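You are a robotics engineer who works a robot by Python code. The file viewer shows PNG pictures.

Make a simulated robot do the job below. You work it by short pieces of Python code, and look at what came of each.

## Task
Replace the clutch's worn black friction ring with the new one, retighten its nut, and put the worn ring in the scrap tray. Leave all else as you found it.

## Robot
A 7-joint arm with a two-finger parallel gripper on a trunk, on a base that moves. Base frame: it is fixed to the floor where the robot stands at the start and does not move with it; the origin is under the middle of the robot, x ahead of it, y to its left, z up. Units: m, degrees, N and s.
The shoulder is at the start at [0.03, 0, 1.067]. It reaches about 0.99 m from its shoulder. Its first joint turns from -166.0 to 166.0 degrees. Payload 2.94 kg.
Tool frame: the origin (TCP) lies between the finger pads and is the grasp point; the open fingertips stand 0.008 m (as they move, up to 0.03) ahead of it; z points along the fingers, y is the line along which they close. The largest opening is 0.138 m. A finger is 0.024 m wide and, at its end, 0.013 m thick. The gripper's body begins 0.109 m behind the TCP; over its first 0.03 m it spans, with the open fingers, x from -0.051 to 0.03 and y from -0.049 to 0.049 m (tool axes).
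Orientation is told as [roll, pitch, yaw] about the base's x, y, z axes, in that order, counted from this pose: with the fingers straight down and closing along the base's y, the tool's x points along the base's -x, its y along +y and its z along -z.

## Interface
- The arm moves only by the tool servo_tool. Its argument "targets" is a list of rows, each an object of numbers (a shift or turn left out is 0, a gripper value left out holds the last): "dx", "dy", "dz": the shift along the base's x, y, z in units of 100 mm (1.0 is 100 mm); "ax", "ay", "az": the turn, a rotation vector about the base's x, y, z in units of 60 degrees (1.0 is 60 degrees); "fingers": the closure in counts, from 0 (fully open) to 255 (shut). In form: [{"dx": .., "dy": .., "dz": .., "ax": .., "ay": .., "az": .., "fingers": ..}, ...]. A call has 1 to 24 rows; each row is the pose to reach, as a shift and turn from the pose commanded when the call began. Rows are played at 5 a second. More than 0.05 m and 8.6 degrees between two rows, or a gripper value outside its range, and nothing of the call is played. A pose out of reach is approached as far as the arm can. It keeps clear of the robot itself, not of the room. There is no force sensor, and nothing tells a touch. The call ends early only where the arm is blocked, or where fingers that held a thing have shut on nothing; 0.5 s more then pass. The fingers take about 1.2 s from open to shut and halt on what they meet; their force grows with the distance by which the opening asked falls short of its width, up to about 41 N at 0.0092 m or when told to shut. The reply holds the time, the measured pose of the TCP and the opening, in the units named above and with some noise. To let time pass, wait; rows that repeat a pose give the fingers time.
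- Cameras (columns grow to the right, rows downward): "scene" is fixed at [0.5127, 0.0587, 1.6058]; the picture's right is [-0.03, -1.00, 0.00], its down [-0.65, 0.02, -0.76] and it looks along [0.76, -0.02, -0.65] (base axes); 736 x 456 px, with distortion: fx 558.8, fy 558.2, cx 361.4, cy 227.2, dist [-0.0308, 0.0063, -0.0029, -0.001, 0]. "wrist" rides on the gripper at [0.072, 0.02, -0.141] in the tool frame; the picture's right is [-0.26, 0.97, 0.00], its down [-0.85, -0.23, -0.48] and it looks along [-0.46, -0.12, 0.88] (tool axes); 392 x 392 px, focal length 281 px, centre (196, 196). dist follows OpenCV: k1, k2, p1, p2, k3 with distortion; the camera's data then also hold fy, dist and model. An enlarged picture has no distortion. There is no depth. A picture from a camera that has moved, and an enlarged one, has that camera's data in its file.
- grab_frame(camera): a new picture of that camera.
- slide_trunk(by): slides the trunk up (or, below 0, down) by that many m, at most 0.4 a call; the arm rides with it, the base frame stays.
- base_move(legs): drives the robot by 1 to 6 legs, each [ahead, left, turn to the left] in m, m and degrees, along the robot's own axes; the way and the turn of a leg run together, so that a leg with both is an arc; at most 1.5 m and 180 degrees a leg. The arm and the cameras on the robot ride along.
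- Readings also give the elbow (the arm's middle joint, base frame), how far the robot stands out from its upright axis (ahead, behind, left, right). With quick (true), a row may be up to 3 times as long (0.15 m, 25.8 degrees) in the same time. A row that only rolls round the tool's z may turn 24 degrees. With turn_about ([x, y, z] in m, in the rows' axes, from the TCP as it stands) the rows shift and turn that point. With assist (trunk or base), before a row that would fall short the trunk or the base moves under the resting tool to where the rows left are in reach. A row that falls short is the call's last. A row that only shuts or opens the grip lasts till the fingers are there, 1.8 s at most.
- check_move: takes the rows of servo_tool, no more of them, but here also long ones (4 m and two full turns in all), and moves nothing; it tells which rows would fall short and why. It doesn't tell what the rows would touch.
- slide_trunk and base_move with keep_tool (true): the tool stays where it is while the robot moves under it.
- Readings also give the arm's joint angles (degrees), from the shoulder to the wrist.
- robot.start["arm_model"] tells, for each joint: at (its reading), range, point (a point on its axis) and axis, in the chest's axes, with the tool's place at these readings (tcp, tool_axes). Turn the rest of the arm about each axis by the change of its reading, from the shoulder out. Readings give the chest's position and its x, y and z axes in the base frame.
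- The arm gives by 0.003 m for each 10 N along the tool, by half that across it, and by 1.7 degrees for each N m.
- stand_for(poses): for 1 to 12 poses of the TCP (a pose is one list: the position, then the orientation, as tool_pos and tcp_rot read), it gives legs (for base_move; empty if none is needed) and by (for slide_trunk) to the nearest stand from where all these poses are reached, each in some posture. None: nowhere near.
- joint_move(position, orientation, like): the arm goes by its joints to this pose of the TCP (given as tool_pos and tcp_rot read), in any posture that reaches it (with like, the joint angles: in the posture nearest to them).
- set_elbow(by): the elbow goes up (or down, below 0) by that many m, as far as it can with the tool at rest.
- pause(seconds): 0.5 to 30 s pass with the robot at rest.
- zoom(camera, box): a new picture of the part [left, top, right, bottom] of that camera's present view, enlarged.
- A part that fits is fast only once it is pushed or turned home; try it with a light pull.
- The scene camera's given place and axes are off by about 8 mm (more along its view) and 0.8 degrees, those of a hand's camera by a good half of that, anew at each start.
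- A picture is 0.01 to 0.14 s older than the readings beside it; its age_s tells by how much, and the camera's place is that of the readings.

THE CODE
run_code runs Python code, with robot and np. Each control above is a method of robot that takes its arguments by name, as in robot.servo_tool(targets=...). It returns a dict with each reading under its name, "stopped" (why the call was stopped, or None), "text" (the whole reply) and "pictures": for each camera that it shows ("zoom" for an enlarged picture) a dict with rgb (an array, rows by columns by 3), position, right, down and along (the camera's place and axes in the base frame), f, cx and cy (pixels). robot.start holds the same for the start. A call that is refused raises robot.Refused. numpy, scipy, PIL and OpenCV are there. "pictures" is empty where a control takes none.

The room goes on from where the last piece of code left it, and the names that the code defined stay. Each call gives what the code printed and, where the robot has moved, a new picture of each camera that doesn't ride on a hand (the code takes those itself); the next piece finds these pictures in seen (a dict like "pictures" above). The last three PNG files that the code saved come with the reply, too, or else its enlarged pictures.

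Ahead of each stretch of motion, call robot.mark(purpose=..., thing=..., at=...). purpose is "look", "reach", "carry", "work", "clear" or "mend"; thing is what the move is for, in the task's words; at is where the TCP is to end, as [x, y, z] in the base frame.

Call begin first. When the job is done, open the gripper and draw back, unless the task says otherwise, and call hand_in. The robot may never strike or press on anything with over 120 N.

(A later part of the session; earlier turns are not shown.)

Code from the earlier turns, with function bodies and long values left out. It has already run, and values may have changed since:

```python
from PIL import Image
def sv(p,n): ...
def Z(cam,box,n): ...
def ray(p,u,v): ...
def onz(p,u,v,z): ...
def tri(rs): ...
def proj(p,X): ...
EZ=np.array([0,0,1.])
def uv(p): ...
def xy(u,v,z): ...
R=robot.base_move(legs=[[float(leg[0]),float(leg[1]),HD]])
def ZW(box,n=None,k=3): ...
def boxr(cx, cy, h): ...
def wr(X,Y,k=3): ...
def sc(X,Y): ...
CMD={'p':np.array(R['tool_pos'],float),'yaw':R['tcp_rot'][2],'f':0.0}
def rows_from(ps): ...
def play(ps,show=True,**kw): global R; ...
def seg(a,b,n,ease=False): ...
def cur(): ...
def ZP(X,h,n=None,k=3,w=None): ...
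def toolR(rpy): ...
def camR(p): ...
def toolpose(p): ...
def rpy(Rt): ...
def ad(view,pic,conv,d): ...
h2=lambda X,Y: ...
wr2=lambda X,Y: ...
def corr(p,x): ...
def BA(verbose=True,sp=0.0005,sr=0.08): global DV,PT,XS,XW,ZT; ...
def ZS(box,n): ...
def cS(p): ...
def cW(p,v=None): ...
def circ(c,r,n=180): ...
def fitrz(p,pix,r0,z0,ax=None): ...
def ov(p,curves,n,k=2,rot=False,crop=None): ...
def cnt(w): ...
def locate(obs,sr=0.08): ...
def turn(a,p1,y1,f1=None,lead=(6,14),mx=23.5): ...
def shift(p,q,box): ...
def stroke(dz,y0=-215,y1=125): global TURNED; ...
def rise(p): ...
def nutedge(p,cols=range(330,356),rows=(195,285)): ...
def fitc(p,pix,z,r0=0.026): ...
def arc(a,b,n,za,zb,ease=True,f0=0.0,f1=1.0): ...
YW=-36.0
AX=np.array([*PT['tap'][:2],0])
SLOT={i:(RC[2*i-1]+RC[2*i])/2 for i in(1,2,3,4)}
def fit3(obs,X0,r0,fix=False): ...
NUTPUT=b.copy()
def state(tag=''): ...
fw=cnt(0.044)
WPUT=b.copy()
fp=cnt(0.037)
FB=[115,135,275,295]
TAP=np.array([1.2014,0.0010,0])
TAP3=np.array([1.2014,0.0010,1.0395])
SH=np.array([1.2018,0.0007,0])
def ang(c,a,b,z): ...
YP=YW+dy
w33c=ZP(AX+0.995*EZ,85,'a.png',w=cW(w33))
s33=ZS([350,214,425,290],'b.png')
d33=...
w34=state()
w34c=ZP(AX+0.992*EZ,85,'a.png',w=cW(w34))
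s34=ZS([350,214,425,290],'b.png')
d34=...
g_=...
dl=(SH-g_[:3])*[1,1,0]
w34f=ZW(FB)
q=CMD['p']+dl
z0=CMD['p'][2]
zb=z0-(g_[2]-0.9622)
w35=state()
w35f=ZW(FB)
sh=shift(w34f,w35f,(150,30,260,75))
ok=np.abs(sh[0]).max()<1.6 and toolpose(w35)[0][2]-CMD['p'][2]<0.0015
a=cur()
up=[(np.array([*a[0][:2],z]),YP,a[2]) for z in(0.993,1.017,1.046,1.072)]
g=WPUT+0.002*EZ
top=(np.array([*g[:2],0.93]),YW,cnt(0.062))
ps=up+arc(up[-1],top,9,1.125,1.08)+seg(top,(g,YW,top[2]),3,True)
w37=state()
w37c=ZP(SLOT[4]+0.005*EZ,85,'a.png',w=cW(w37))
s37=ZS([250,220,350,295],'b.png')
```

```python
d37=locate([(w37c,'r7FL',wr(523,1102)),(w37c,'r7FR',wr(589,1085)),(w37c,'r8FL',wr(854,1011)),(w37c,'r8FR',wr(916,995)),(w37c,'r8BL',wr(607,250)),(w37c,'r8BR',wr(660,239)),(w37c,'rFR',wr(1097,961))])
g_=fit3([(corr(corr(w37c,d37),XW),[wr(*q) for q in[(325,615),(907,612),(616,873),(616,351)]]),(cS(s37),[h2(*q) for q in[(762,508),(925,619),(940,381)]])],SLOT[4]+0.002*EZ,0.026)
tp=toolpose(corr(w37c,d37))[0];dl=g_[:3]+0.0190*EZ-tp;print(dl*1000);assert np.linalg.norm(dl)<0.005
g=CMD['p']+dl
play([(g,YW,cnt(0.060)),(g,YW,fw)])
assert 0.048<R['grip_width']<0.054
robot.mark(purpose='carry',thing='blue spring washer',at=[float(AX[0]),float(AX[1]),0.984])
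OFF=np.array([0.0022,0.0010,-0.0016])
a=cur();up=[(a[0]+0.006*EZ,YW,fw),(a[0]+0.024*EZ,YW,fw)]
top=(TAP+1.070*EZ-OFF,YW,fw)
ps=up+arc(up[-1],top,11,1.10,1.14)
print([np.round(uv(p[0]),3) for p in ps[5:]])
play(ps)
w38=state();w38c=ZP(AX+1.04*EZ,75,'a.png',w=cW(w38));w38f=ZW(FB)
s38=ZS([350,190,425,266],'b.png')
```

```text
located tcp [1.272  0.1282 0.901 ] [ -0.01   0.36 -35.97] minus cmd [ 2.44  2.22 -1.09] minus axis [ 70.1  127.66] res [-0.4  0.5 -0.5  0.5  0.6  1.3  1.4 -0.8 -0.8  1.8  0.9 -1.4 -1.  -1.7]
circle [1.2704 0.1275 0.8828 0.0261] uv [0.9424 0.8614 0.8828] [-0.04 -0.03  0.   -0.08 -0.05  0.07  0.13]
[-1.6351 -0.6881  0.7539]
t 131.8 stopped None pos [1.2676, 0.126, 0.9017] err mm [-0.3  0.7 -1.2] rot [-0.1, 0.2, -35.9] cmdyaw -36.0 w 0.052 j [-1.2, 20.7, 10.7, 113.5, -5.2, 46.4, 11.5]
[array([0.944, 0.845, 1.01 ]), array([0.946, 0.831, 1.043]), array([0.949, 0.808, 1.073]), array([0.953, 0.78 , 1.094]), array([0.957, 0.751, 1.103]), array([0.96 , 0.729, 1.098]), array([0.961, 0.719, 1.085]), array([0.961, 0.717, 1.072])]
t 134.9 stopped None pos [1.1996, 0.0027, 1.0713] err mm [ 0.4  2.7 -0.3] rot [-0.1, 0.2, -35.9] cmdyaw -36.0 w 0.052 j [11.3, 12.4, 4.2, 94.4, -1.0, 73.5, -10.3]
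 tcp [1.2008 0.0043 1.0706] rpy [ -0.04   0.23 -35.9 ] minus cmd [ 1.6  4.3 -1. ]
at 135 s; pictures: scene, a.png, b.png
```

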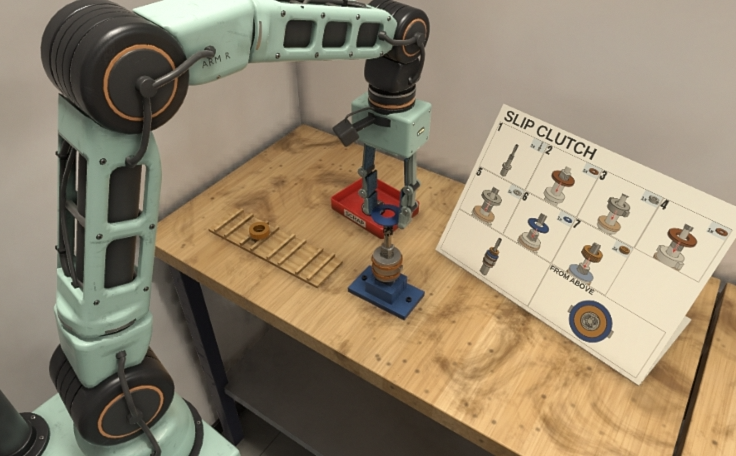

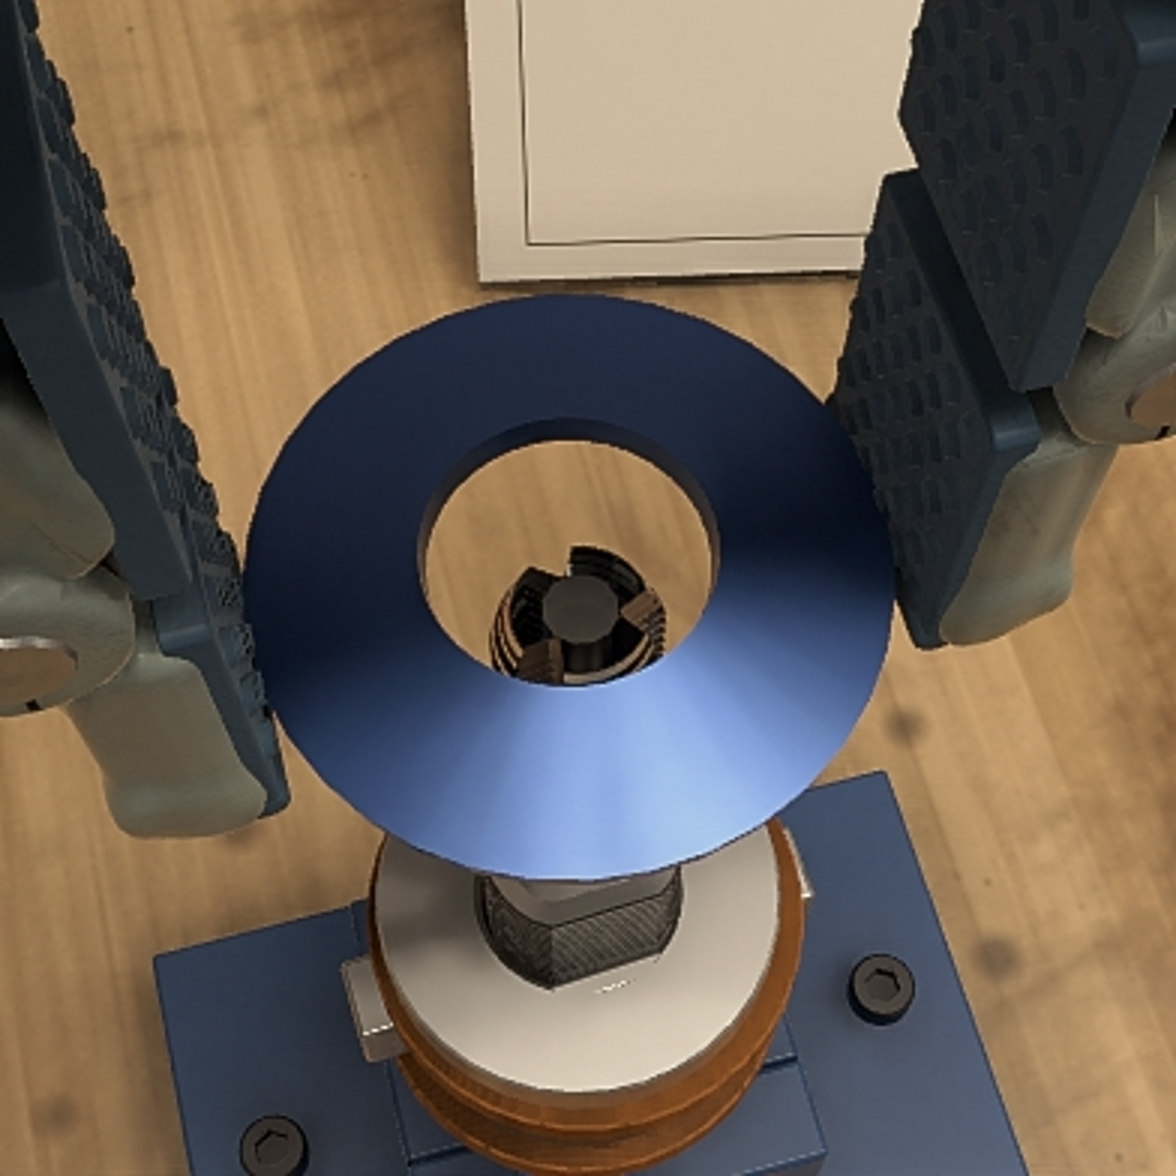

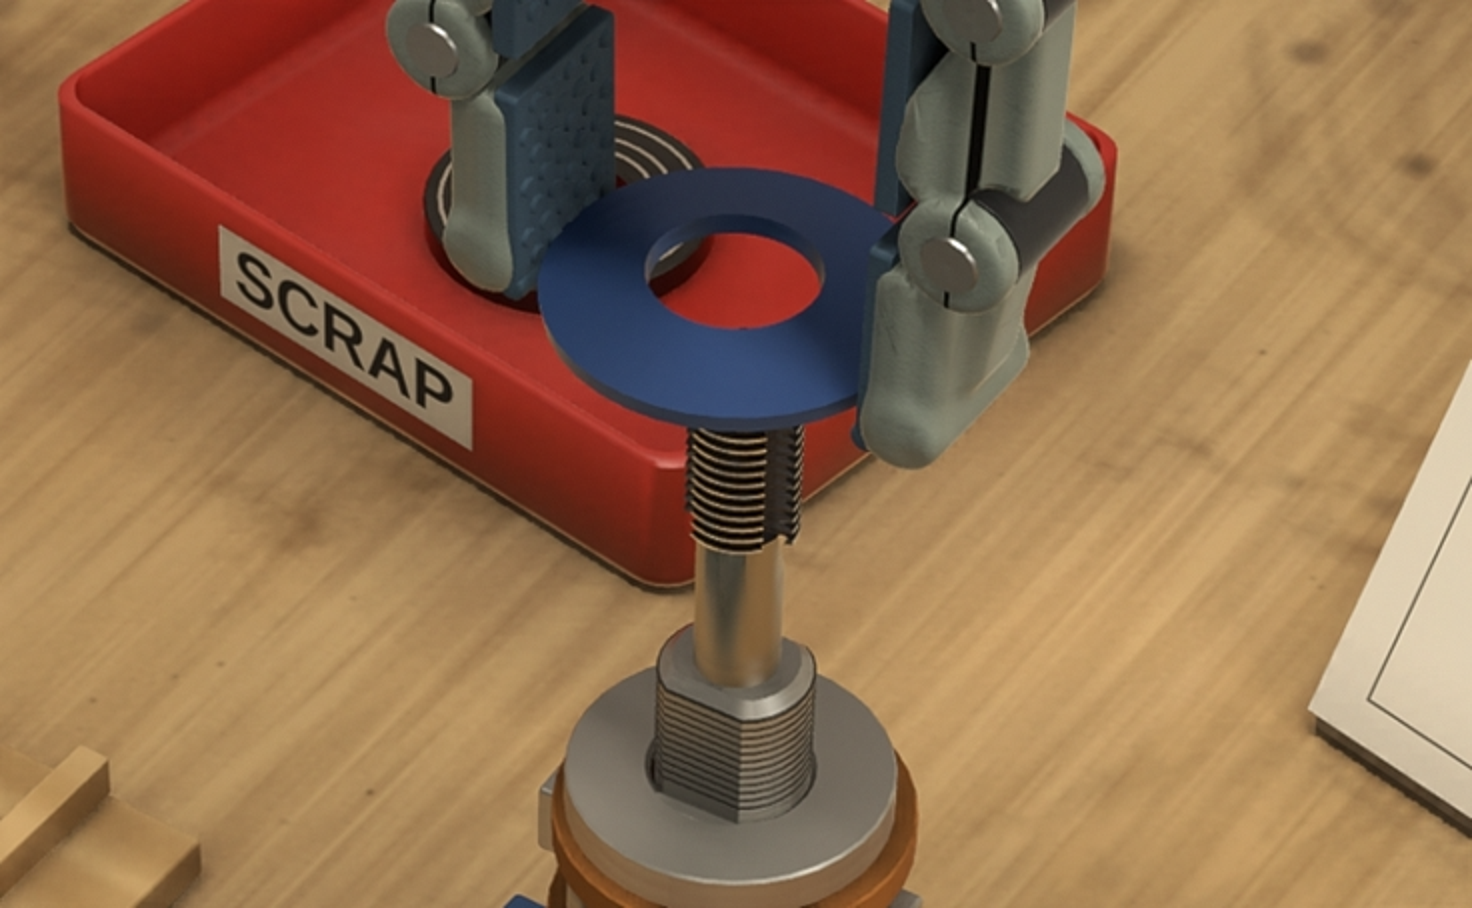

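```python
d38=locate([(w38c,'boltL',wr(273,1147)),(w38c,'boltR',wr(884,984)),(w38c,'bBL',wr(153,957)),(w38c,'bBR',wr(886,770)),(w38c,TAP3,wr(581,608))])
g_=fit3([(corr(corr(w38c,d38),XW),[wr(*q) for q in[(243,592),(895,592),(570,880),(570,294)]]),(cS(s38),[h2(*q) for q in[(538,290),(735,167),(733,419)]])],AX+1.051*EZ,0.026)
dl=(np.array([1.2017,0.0008,0])-g_[:3])*[1,1,0];print(dl*1000);assert np.linalg.norm(dl)<0.004
q=CMD['p']+dl;zb=CMD['p'][2]-(g_[2]-0.9875)
play([(np.array([*q[:2],z]),YW,fw) for z in(1.068,1.059,1.046,1.031,1.018,zb+0.002,zb)])
w39=state();w39c=ZP(AX+0.99*EZ,85,'a.png',w=cW(w39));s39=ZS([350,214,425,290],'b.png');w39f=ZW(FB)
```

```text
located tcp [1.2009 0.0032 1.0706] [  0.03   0.21 -35.9 ] minus cmd [ 1.7   3.21 -0.97] minus axis [-1.    2.69] res [ 0.  -1.   1.1 -0.4 -0.4  0.7 -0.   0.4 -0.8  0.4]
circle [1.2009 0.0032 1.0516 0.026 ] uv [0.9609 0.7203 1.0516] [ 0.02 -0.09  0.17 -0.11 -0.27  0.19  0.09]
[ 0.8263 -2.4158 -0.    ]
t 136.5 stopped None pos [1.1997, -0.003, 1.0049] err mm [-0.3 -0.6 -2.6] rot [0.0, 0.4, -35.8] cmdyaw -36.0 w 0.052 j [11.4, 15.9, 3.8, 100.7, -1.3, 63.7, -10.5]
 tcp [ 1.2007 -0.0025  1.0053] rpy [ -0.09   0.36 -35.85] minus cmd [ 0.7 -0.1 -2.3]
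at 137 s; pictures: scene, a.png, b.png
```

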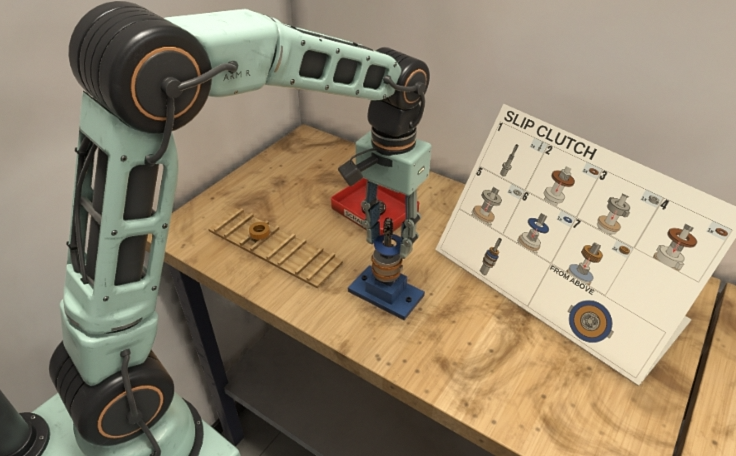

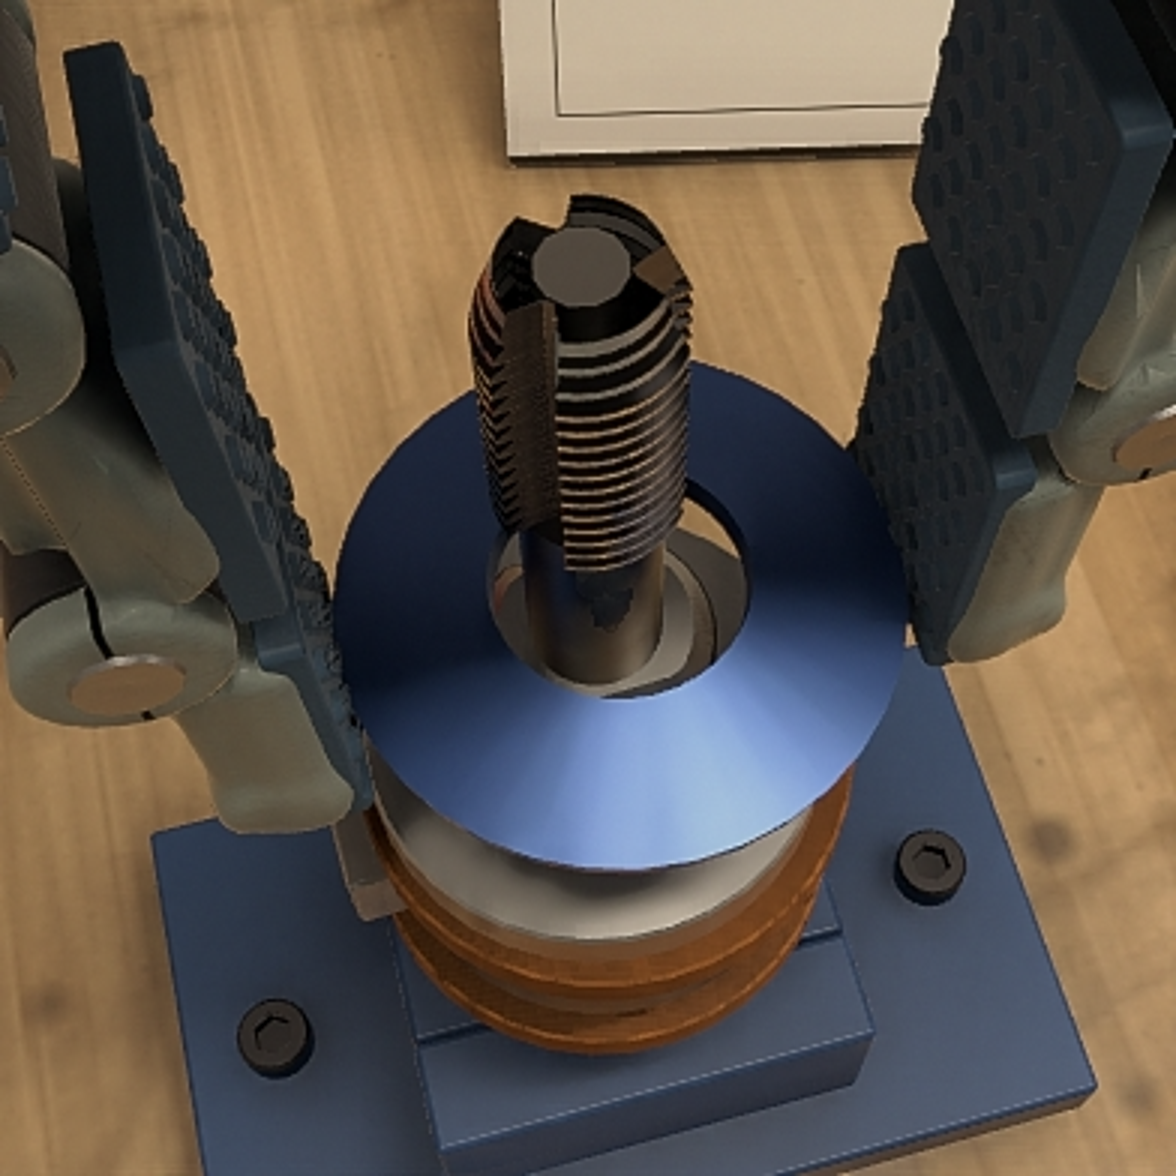

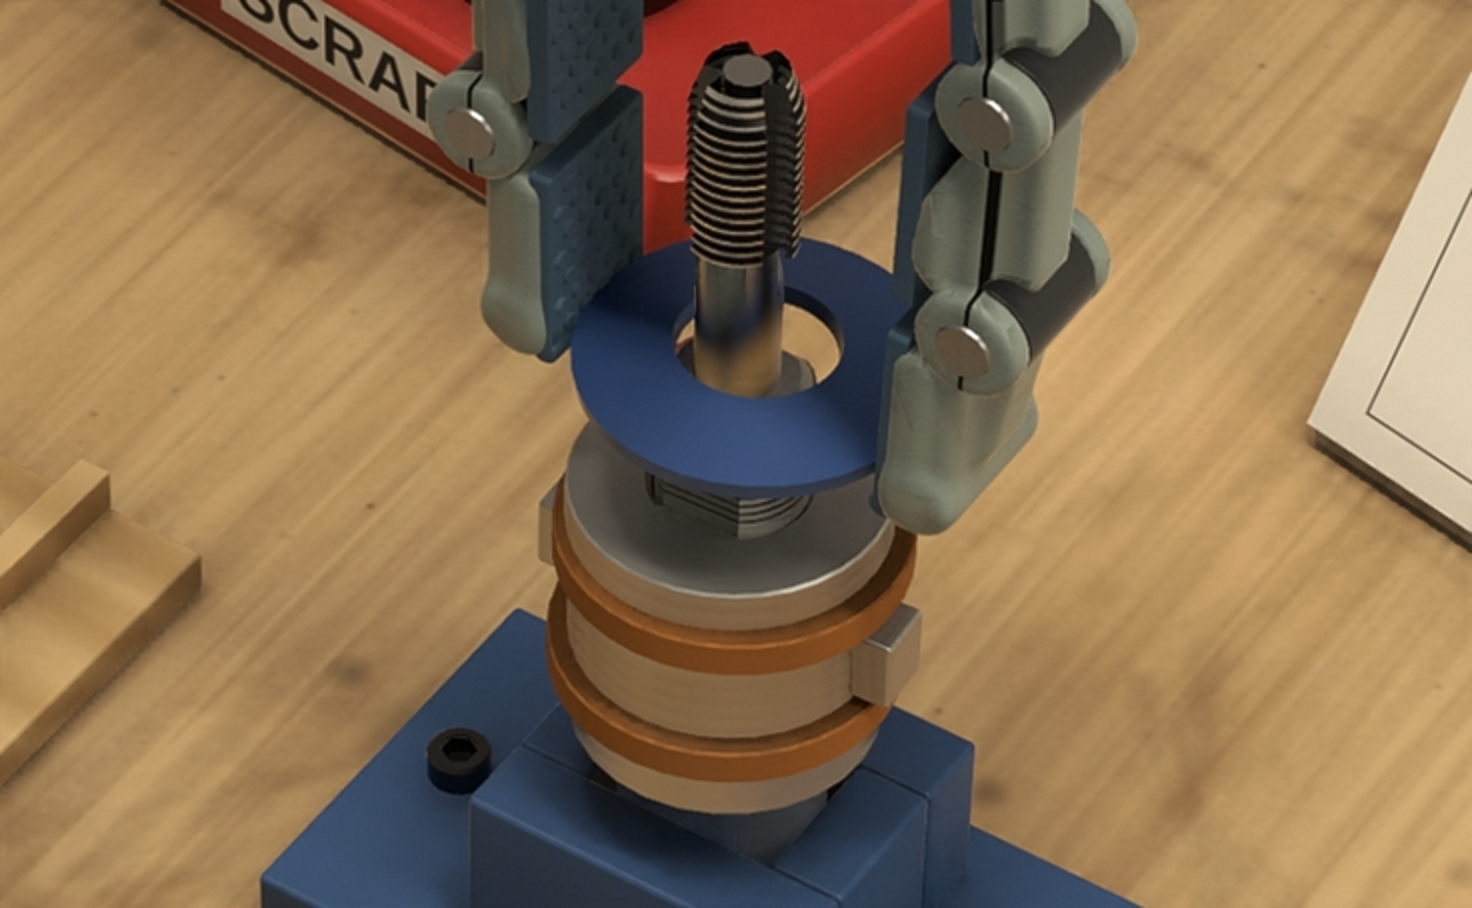

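```python
d39=locate([(w39c,'boltL',wr(274,1034)),(w39c,'boltR',wr(932,862)),(w39c,'bBL',wr(150,835)),(w39c,'bFR',wr(1098,1084)),(w39c,TAP3,wr(582,266))])
g_=fit3([(corr(corr(w39c,d39),XW),[wr(*q) for q in[(333,615),(910,612),(622,869),(420,425),(820,424)]]),(cS(s39),[h2(*q) for q in[(571,352),(758,485),(640,258),(860,252)]])],AX+0.987*EZ,0.026)
dl=(SH-g_[:3])*[1,1,0];print(dl*1000);assert np.linalg.norm(dl)<0.004
q=CMD['p']+0.85*dl
play([(q,YW,fw),(q-0.0025*EZ,YW,fw)])
w40=state();w40c=ZP(AX+0.987*EZ,85,'a.png',w=cW(w40));s40=ZS([350,214,425,290],'b.png');w40f=ZW(FB)
```

```text
located tcp [ 1.2015 -0.0024  1.0056] [  0.04   0.35 -35.94] minus cmd [ 1.44  0.06 -1.98] minus axis [-0.44 -2.89] res [ 0.6 -0.5  0.2  0.7 -0.9  0.8  0.8 -1.4 -0.8  0.5]
circle [ 1.201  -0.0019  0.9879  0.0258] uv [0.9641 0.7162 0.9879] [-0.05 -0.03  0.19 -0.2  -0.4  -0.07  0.09 -0.16  0.62]
[ 0.7916  2.6318 -0.    ]
t 137.2 stopped None pos [1.2011, -0.0007, 1.0038] err mm [ 0.4 -0.5 -1.2] rot [0.0, 0.3, -35.8] cmdyaw -36.0 w 0.052 j [11.2, 15.9, 3.9, 101.1, -1.3, 63.3, -10.2]
 tcp [1.2023 0.0004 1.0033] rpy [  0.04   0.23 -35.86] minus cmd [ 1.6  0.5 -1.7]
at 137 s; pictures: scene, a.png, b.png
```

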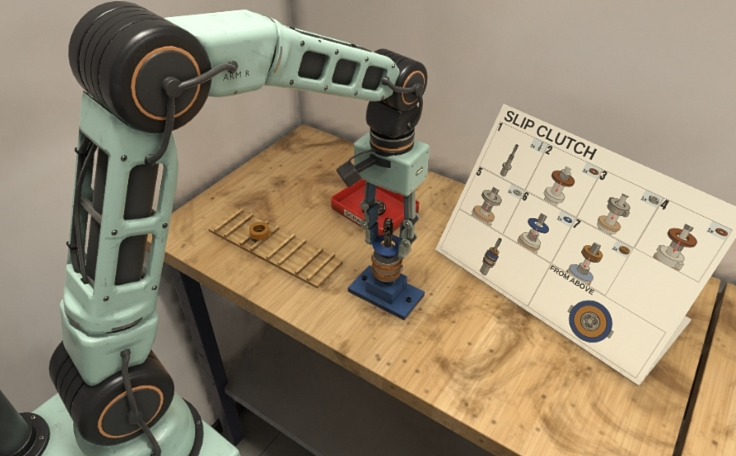

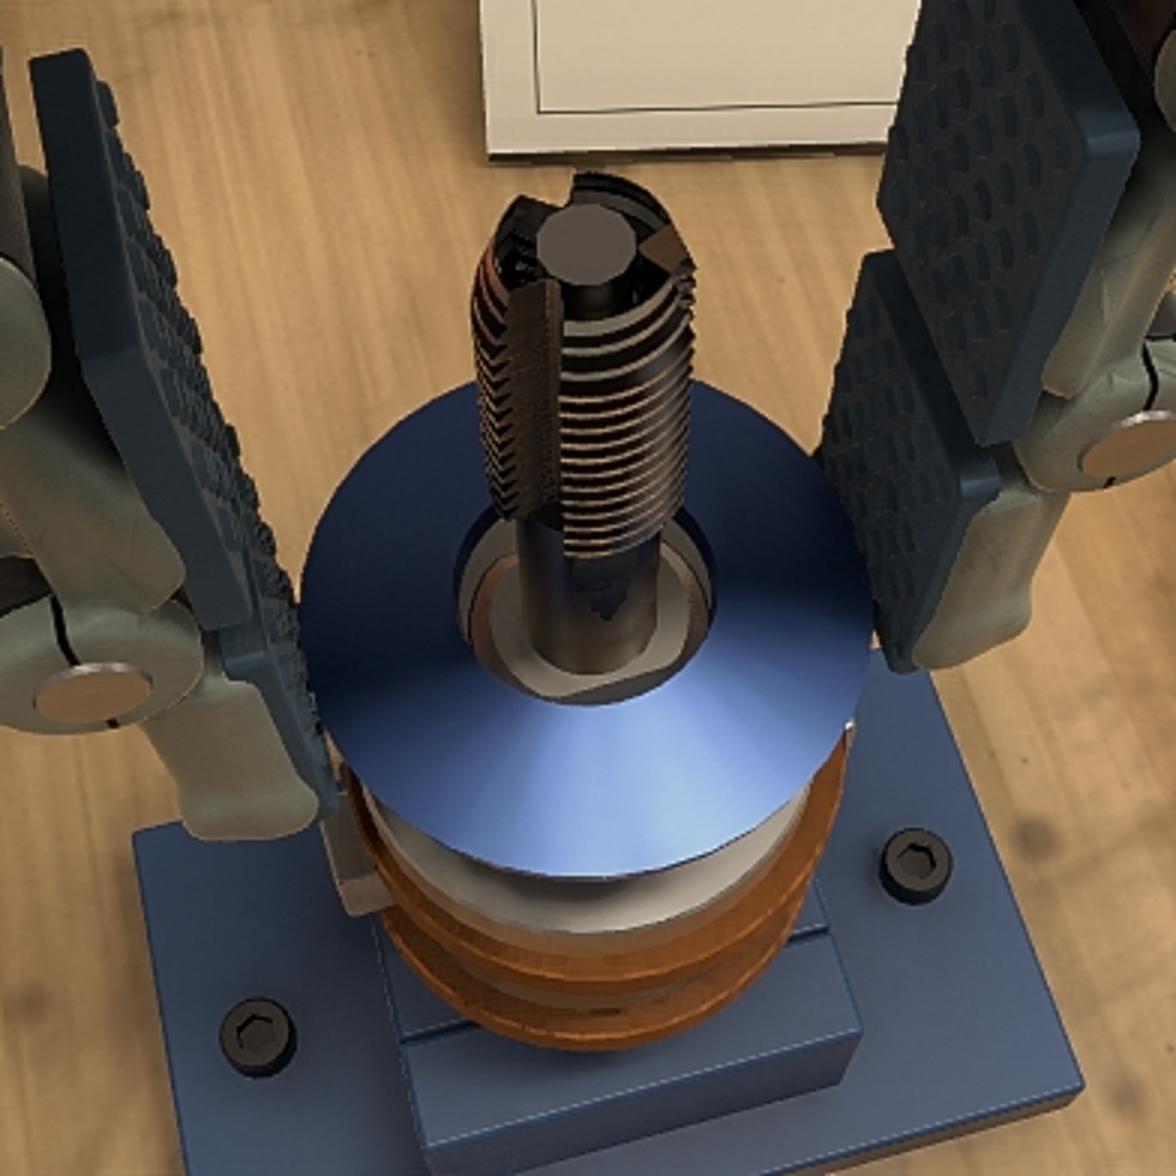

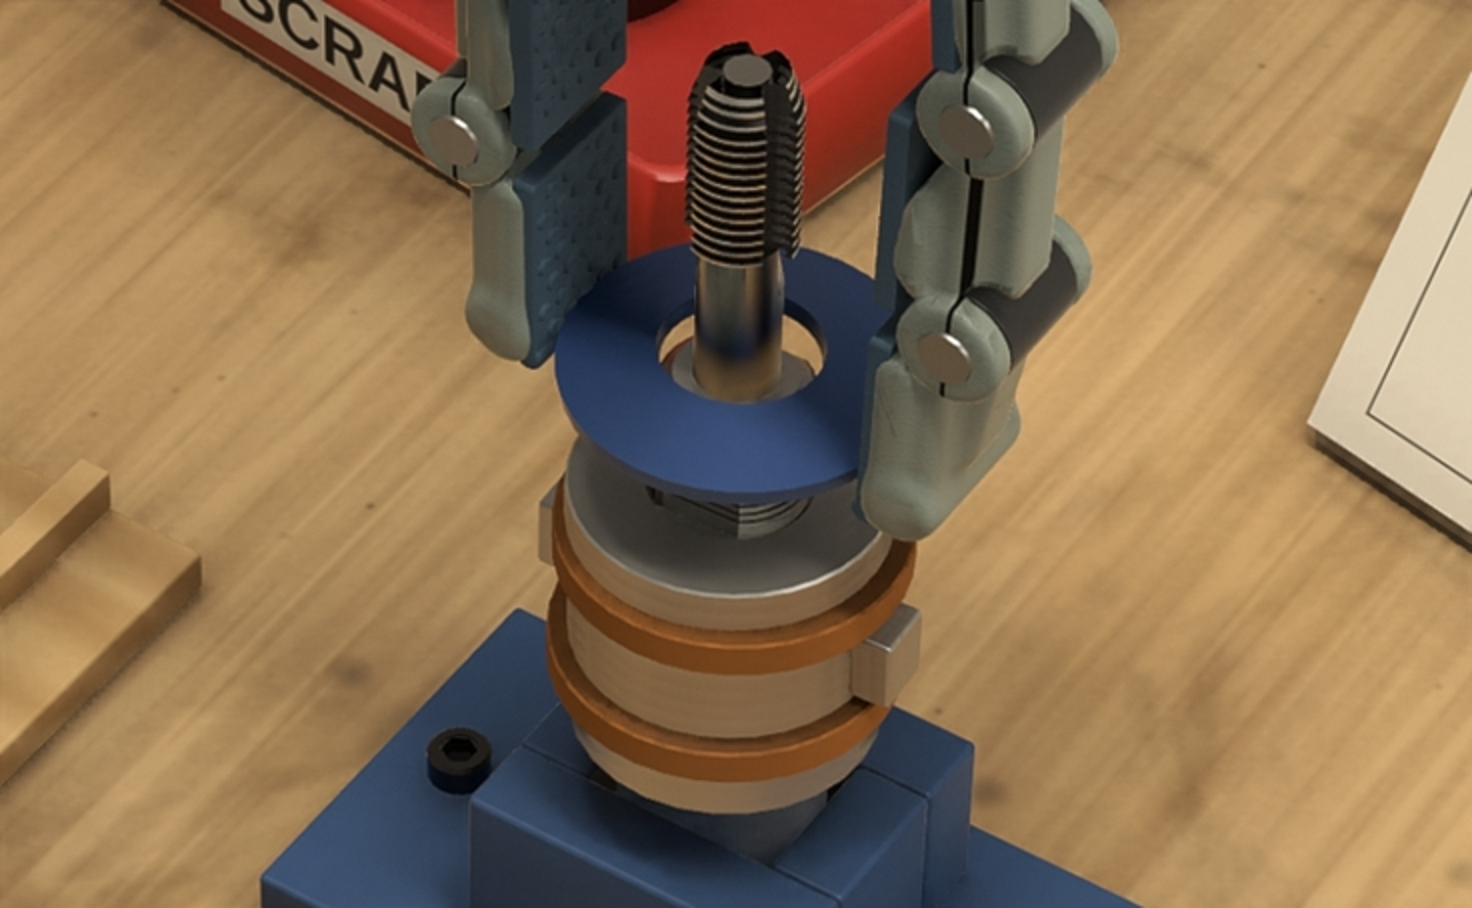

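```python
d40=locate([(w40c,'boltL',wr(256,1033)),(w40c,'boltR',wr(918,861)),(w40c,'bBL',wr(131,833)),(w40c,'bFR',wr(1085,1083)),(w40c,TAP3,wr(587,245))])
g_=fit3([(corr(corr(w40c,d40),XW),[wr(*q) for q in[(299,622),(876,619),(588,876),(386,432),(786,431)]]),(cS(s40),[h2(*q) for q in[(554,358),(741,492),(623,265),(843,260)]])],AX+0.985*EZ,0.026)
dl=(SH-g_[:3])*[1,1,0];print(dl*1000);assert np.linalg.norm(dl)<0.0012
q=CMD['p']+dl;z0=q[2];zb=z0-(g_[2]-0.9652)
play([(np.array([*q[:2],z]),YW,fw) for z in(z0-0.002,z0-0.005,z0-0.008,z0-0.0115,z0-0.015,zb+0.002,zb)])
w41=state();w41c=ZP(AX+0.97*EZ,85,'a.png',w=cW(w41));s41=ZS([350,214,425,290],'b.png')
```

```text
located tcp [ 1.2029 -0.0001  1.0036] [  0.06   0.27 -35.93] minus cmd [ 2.18  0.05 -1.49] minus axis [ 0.98 -0.65] res [-0.1 -0.4  0.6  1.3 -1.   0.3  0.5 -1.7 -0.   0.8]
circle [1.2026 0.0001 0.9851 0.0259] uv [0.9642 0.7188 0.9851] [-0.08  0.01  0.02 -0.05 -0.2   0.06  0.05 -0.09  0.28]
[-0.7998  0.5949 -0.    ]
t 138.9 stopped None pos [1.1994, 0.0006, 0.985] err mm [-0.5  0.2 -0.1] rot [-0.1, 0.3, -35.8] cmdyaw -36.0 w 0.052 j [11.1, 16.9, 3.9, 103.1, -1.4, 60.3, -10.0]
 tcp [1.2011 0.0017 0.9849] rpy [ -0.1    0.21 -35.86] minus cmd [ 1.2  1.3 -0.2]
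at 139 s; pictures: scene, a.png, b.png
```

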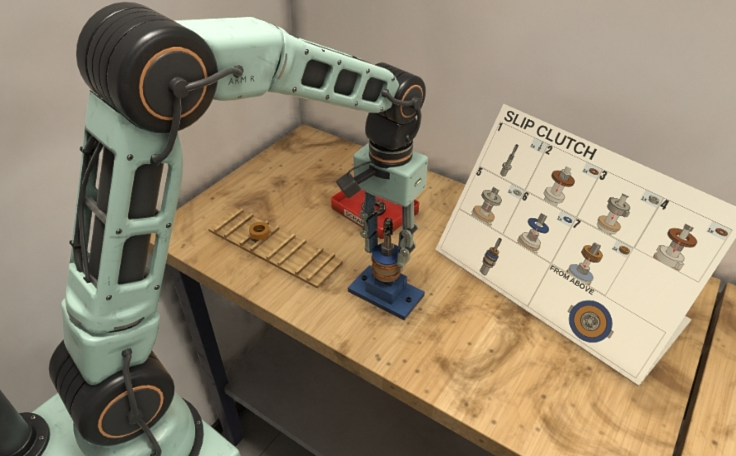

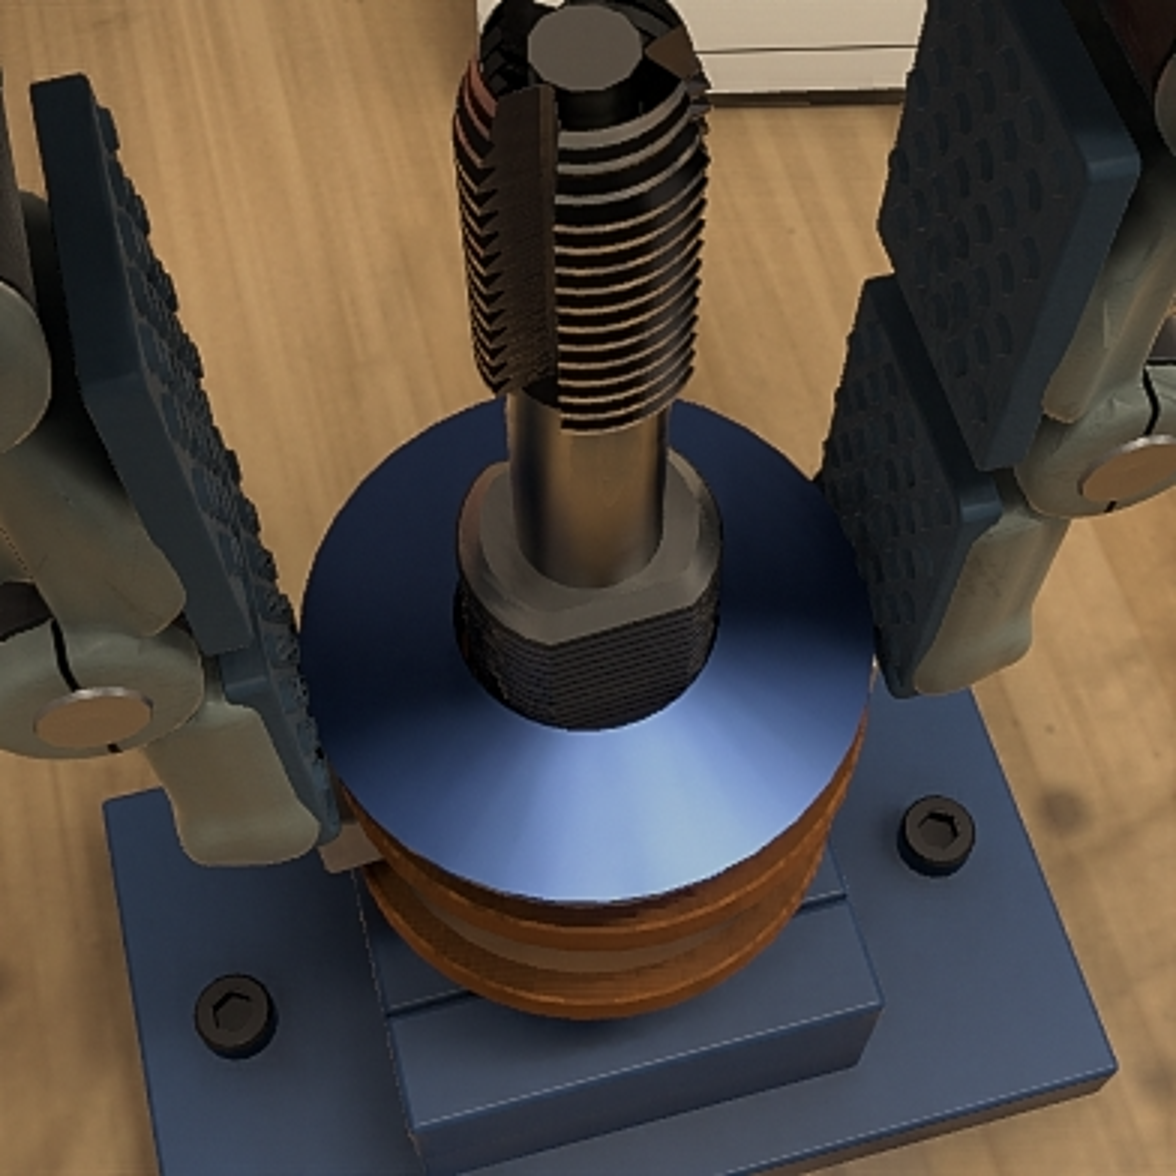

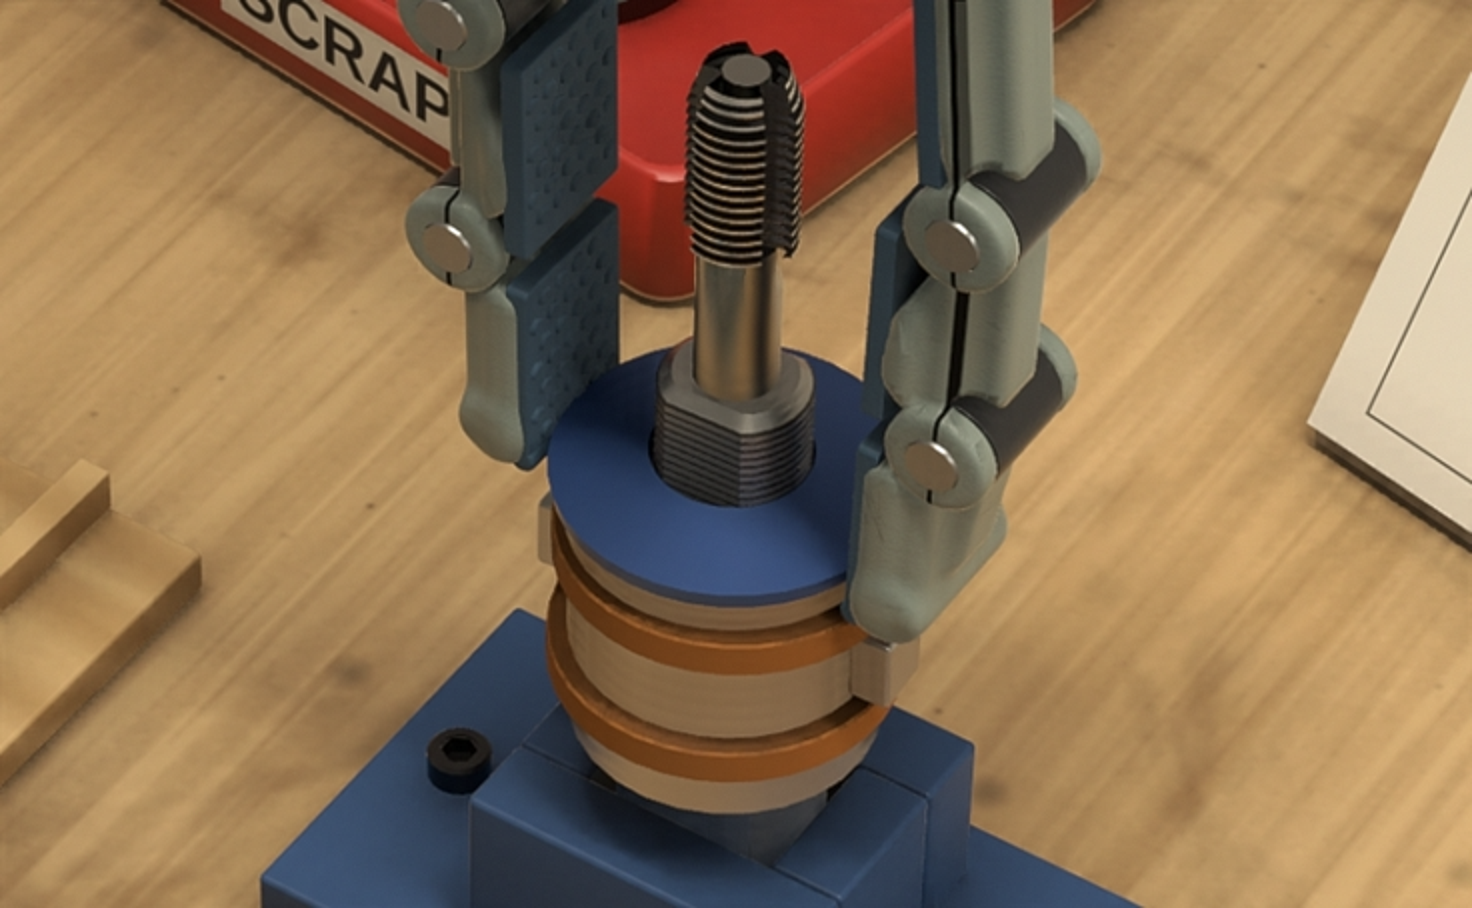

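```python
a=cur();b=a[0]-0.0007*EZ
play([(b,YW,fw)])
robot.mark(purpose='clear',thing='blue spring washer',at=[float(AX[0]),float(AX[1]),1.072])
play([(b,YW,cnt(0.062))])
robot.mark(purpose='reach',thing='clutch nut',at=[float(x) for x in SLOT[2]+0.026*EZ])
a=cur();up=[(np.array([*a[0][:2],z]),YW,a[2]) for z in(0.994,1.018,1.046,1.072)]
g=NUTPUT+np.array([-0.0008,0.0008,0.0005]);top=(np.array([*g[:2],0.935]),YW,cnt(0.054))
ps=up+arc(up[-1],top,12,1.125,1.05)+seg(top,(g,YW,top[2]),3,True)
play(ps)
w42=state();w42c=ZP(SLOT[2]+0.008*EZ,85,'a.png',w=cW(w42))
s42=ZS([200,200,300,270],'b.png');s42c=ZS([350,214,425,290],'c.png')
```

```text
t 139.3 stopped None pos [1.1994, 0.0007, 0.9849] err mm [-0.5  0.3  0.5] rot [-0.1, 0.3, -35.8] cmdyaw -36.0 w 0.052 j [11.0, 16.8, 3.9, 103.1, -1.5, 60.2, -9.9]
t 139.9 stopped None pos [1.2012, 0.0023, 0.9834] err mm [ 1.3  1.9 -1. ] rot [-0.2, 0.1, -35.8] cmdyaw -36.0 w 0.0618 j [10.9, 16.7, 3.9, 103.5, -1.6, 59.9, -9.7]
t 144.2 stopped None pos [1.3512, 0.2395, 0.9068] err mm [-0.3 -0.9 -0.7] rot [-0.2, 0.0, -36.0] cmdyaw -36.0 w 0.0555 j [-14.4, 25.8, 16.5, 105.2, -9.5, 50.4, 32.3]
 tcp [1.3535 0.2404 0.9066] rpy [ -0.19   0.09 -36.02] minus cmd [ 1.9  0.  -0.9]
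at 144 s; pictures: scene, a.png, b.png, c.png
```

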